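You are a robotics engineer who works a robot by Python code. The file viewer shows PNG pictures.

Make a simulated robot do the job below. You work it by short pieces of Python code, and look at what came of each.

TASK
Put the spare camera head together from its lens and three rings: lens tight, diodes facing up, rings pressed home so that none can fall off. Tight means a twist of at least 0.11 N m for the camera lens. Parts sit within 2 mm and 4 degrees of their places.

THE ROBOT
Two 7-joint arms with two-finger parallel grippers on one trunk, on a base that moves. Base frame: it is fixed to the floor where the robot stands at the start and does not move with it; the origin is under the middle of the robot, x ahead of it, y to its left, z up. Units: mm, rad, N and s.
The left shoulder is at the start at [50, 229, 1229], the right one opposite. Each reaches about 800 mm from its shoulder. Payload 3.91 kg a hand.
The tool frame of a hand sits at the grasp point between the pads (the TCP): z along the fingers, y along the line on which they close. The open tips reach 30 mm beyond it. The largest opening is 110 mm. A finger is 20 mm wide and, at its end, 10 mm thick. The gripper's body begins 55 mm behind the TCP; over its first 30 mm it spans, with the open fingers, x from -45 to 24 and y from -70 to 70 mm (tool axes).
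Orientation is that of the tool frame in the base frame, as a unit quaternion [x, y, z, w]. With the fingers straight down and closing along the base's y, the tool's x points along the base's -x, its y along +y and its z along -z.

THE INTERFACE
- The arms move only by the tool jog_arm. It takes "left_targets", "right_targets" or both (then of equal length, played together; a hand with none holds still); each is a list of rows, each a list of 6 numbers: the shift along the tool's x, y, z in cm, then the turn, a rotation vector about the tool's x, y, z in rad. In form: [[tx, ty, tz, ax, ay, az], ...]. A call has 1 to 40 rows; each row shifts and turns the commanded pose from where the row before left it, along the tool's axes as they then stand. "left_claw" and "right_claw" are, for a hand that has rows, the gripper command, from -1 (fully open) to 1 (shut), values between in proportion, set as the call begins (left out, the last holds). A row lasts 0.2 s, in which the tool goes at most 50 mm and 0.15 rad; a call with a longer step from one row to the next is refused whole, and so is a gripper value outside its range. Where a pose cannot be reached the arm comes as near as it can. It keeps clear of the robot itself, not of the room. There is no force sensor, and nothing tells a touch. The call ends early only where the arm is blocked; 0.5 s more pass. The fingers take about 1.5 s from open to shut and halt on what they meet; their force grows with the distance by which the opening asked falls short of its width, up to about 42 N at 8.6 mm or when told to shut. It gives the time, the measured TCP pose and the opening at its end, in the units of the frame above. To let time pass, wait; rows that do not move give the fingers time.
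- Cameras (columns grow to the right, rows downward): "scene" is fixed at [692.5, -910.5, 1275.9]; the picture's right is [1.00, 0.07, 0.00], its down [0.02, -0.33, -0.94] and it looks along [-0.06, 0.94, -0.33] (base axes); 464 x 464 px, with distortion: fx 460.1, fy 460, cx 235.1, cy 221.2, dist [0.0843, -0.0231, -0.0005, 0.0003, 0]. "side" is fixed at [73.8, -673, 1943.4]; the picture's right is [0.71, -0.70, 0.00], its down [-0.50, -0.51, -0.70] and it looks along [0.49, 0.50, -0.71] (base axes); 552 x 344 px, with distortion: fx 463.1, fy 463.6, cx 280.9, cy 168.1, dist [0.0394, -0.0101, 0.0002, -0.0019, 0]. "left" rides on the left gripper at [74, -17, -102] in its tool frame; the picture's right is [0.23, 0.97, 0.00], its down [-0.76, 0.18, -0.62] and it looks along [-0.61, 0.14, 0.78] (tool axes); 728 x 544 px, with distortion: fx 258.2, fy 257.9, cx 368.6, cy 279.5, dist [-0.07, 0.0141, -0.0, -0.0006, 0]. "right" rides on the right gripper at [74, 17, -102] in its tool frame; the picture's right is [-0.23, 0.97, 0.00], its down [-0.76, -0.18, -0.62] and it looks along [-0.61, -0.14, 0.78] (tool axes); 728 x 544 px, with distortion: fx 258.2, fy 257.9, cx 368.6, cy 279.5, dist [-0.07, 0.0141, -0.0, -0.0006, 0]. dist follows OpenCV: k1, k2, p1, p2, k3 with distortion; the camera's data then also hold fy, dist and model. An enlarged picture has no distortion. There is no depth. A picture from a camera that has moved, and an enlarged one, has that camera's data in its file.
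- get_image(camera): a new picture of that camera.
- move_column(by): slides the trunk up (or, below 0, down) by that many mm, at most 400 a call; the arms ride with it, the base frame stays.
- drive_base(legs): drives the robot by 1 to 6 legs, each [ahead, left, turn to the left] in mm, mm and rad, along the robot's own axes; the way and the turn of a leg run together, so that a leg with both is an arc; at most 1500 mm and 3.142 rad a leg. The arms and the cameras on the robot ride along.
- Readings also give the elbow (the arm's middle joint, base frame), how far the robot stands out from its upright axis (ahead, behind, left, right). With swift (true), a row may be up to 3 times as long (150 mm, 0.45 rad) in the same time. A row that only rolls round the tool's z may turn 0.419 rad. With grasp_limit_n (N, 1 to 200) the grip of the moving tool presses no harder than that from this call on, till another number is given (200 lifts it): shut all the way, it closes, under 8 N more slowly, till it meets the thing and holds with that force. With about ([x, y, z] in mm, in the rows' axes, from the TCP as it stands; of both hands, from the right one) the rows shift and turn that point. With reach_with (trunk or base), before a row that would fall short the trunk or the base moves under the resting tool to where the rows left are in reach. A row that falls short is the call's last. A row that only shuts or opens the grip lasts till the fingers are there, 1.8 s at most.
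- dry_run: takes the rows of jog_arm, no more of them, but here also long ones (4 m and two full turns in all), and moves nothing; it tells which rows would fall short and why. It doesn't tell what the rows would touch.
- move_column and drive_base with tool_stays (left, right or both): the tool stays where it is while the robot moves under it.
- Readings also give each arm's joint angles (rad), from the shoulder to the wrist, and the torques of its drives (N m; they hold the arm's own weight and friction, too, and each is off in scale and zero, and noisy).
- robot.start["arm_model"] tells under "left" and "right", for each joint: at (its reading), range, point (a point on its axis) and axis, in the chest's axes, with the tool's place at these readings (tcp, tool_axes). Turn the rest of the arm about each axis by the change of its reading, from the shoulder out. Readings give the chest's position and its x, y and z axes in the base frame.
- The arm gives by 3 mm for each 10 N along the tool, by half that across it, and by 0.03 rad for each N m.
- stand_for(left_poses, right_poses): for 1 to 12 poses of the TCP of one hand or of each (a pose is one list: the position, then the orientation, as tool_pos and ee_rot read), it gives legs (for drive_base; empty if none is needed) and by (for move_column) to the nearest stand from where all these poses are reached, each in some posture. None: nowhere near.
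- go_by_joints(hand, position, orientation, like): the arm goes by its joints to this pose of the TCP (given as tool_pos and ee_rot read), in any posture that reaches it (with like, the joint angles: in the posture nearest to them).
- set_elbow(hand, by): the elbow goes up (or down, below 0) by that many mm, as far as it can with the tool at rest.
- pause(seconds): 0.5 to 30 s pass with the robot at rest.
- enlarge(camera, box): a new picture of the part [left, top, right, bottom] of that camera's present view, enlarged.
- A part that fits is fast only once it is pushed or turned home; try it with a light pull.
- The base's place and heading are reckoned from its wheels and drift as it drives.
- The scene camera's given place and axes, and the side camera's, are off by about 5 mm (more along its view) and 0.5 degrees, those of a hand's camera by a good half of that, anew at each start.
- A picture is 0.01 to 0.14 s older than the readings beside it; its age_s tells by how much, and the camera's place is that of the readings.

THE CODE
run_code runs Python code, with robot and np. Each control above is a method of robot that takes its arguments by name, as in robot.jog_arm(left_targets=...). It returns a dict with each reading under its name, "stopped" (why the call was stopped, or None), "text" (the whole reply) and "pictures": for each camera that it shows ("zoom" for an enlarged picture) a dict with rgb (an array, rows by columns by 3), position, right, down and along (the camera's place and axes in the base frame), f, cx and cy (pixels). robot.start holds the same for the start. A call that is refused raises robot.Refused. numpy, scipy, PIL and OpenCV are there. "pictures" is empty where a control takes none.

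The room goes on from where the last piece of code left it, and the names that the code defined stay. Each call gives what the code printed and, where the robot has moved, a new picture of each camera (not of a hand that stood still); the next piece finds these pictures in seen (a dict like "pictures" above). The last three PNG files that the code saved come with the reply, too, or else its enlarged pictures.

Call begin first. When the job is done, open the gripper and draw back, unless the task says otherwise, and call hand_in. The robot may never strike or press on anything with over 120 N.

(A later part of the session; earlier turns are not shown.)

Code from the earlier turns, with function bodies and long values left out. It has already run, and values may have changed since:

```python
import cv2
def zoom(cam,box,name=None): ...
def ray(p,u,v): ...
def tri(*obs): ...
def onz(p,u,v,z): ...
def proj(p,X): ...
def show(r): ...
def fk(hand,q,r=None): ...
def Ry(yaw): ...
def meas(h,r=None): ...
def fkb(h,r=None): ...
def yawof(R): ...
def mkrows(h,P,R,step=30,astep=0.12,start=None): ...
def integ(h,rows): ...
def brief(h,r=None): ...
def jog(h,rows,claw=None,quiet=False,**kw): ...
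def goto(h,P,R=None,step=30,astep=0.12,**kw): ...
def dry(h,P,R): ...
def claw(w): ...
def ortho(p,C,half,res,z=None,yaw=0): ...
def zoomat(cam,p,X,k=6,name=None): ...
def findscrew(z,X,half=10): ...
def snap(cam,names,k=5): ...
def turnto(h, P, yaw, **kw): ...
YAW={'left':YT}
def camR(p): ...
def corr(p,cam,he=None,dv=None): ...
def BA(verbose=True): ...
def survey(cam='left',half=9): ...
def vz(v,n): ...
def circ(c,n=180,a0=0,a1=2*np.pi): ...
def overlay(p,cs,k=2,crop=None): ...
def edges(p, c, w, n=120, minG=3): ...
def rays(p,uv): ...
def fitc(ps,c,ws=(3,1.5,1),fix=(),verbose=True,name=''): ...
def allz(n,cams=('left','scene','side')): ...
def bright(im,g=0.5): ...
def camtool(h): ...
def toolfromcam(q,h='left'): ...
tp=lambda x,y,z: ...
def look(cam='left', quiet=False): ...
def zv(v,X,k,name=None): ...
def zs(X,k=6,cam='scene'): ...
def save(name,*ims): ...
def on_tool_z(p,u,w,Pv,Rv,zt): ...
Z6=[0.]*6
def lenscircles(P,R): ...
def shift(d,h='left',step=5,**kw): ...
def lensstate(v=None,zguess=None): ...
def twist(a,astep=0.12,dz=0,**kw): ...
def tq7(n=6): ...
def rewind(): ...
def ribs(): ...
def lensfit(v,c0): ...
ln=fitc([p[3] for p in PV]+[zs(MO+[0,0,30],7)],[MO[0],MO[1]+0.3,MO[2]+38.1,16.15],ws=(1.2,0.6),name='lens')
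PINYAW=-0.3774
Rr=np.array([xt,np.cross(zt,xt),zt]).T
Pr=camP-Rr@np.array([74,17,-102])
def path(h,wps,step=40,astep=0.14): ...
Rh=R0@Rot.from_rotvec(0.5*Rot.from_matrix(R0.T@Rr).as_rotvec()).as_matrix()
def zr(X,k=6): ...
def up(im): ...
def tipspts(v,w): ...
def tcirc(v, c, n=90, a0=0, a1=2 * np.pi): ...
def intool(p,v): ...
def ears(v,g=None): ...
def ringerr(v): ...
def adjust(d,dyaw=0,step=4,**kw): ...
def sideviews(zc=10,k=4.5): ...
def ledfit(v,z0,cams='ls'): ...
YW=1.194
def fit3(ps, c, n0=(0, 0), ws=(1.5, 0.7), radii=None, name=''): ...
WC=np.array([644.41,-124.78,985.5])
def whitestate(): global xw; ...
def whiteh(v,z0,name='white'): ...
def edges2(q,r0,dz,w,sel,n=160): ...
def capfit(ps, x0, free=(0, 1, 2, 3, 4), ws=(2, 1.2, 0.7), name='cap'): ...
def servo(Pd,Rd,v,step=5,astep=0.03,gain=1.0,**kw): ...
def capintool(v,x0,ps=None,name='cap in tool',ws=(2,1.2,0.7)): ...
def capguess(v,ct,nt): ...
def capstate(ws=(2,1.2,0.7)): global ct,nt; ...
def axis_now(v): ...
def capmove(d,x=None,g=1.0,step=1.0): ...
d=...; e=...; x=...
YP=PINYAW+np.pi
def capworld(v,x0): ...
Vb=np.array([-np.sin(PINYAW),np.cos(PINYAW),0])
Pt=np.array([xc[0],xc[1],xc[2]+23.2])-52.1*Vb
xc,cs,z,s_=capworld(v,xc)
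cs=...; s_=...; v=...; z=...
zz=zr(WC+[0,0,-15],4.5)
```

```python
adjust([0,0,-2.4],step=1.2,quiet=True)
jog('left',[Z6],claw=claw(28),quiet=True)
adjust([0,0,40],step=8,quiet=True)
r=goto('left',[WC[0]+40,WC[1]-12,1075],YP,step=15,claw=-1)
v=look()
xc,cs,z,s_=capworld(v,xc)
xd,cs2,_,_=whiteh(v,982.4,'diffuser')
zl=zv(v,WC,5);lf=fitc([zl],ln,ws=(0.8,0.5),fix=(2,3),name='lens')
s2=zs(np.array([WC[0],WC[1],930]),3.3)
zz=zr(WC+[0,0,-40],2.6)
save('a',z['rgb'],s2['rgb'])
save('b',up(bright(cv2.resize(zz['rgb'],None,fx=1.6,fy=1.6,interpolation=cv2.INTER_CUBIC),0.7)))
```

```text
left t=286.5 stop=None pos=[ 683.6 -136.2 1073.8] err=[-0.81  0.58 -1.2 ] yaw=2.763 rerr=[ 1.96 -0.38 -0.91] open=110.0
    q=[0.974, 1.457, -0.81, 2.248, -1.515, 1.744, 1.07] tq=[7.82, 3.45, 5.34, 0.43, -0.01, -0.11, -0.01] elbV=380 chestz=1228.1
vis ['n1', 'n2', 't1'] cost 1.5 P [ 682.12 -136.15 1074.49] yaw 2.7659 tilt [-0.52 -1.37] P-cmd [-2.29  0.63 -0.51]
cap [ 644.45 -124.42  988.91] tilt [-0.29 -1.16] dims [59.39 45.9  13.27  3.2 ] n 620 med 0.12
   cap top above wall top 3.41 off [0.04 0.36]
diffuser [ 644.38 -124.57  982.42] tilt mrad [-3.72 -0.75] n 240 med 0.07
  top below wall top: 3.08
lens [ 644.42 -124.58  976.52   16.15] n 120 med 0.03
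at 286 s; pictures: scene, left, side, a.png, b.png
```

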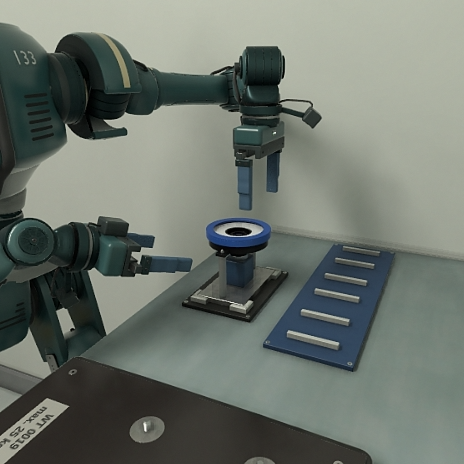

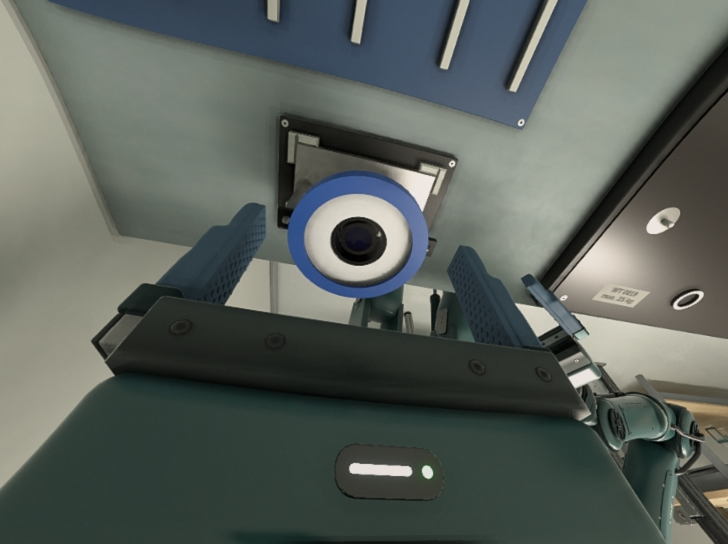

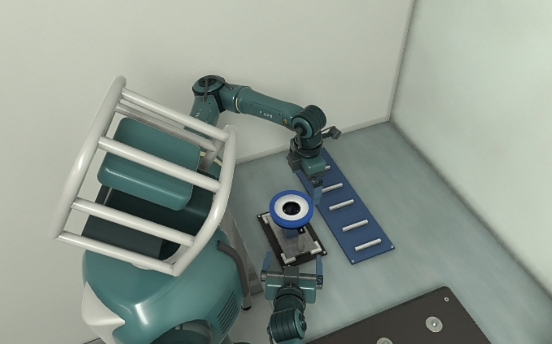

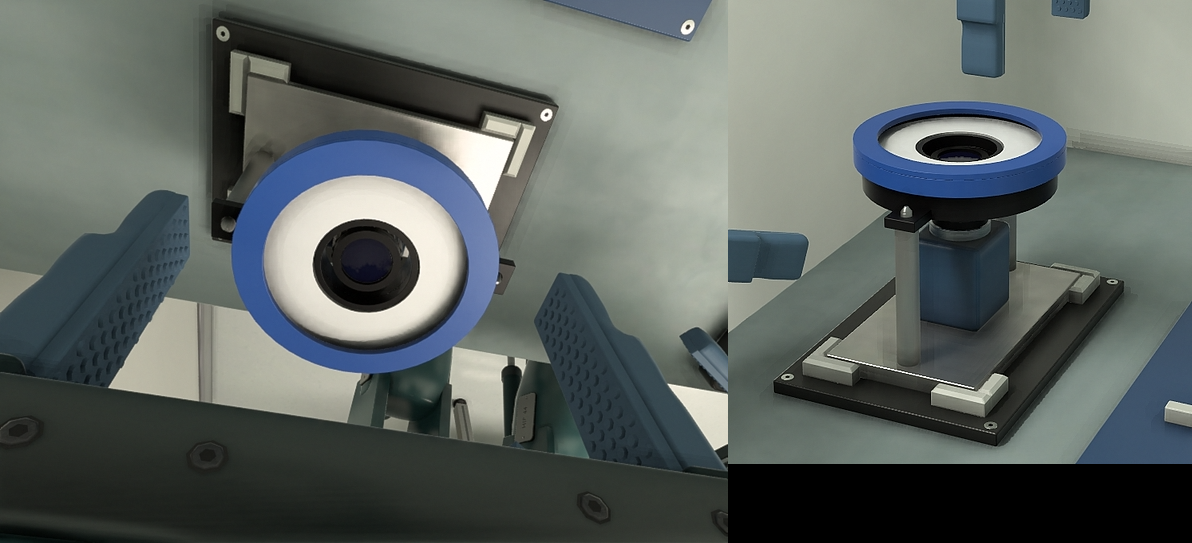

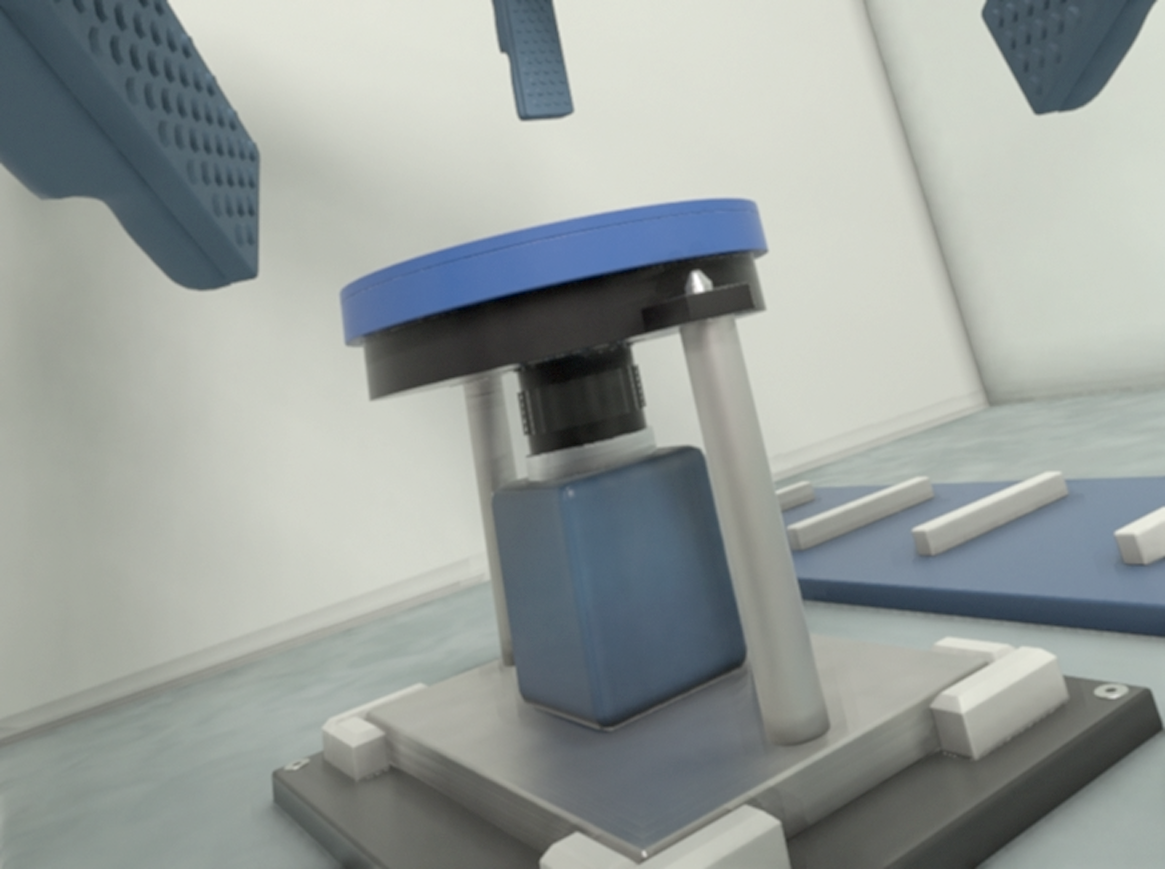

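```python
rows=path('right',[(Pr+[20,-40,70],Rr),([510,-480,1110],Rh)],step=25)
d=robot.dry_run(right_targets=rows);print(d['text'])
if 'every row' in d['text']: jog('right',rows)
r=goto('left',[720,-190,1200],YP,step=25)
r=robot.pause(seconds=2)
s_=zs(WC+[0,0,-5],5.5);sd=zs(WC+[0,0,-5],6,'side')
xf,cs=capfit([s_,sd],xc,ws=(1.2,0.7))
save('a',s_['rgb'],sd['rgb'])
```

```text
every row is in reach
right t=289.4 stop=None pos=[ 508.8 -481.9 1111.8] err=[-1.2 -1.9  1.8] yaw=-0.053 rerr=[-0.41 -5.13  2.04] open=109.9
    q=[1.295, 0.702, -1.155, 2.22, -1.897, 1.281, -2.295] tq=[8.15, 0.08, 4.87, 0.31, -0.26, -0.52, 0.09] elbV=-587 chestz=1228.1
left t=291.2 stop=None pos=[ 718.4 -189.  1199.2] err=[-1.6  1.  -0.8] yaw=2.765 rerr=[ 1.97 -0.38  1.05] open=110.0
    q=[1.693, 1.168, -1.189, 1.92, -1.339, 2.016, 1.114] tq=[12.13, -0.16, 5.92, -1.17, -0.12, -0.14, 0.03] elbV=325 chestz=1231.6
cap [ 644.4  -124.5   988.94] tilt [-0.18 -1.35] dims [59.39 45.9  13.27  3.2 ] n 624 med 0.12
at 293 s; pictures: scene, right, left, side, a.png
```

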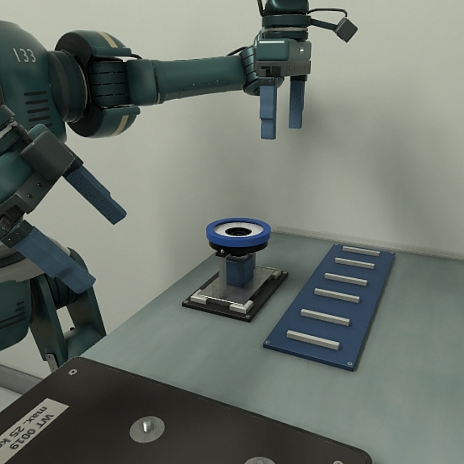

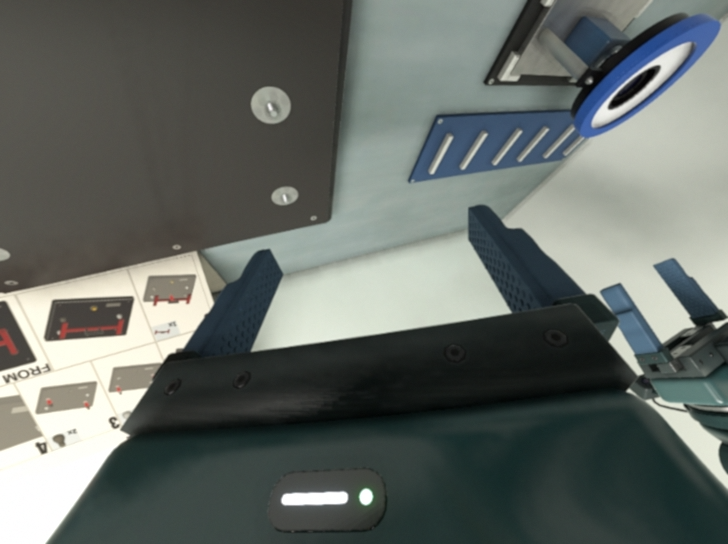

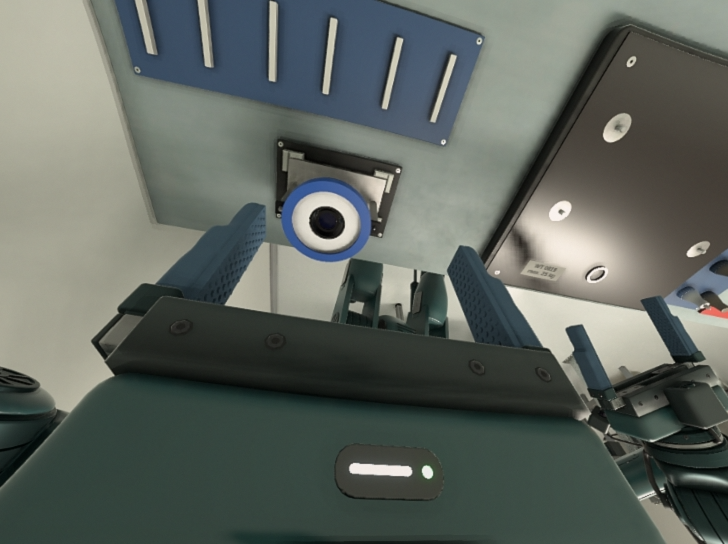

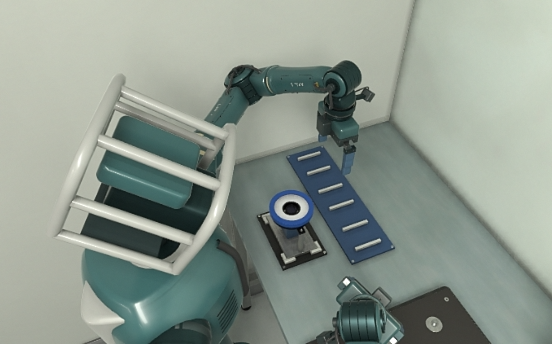

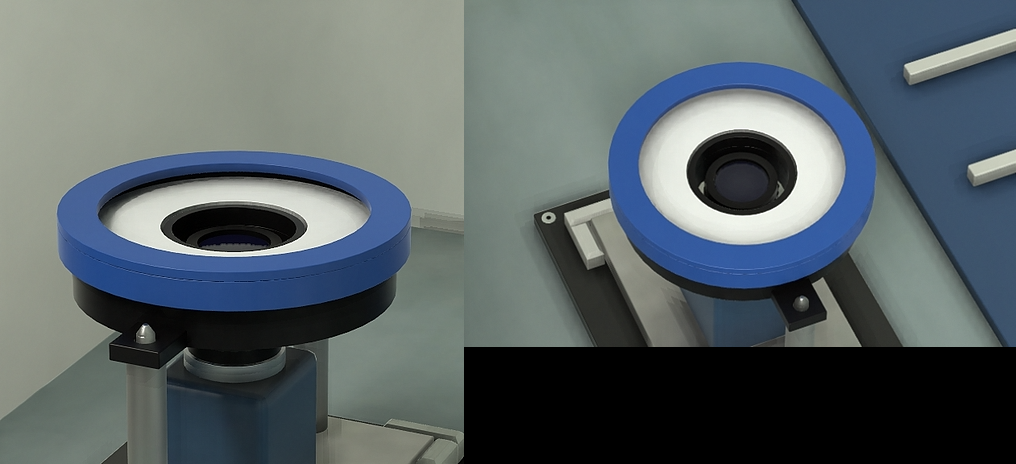

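Request:
hand_in()

```text
Handed in.
```

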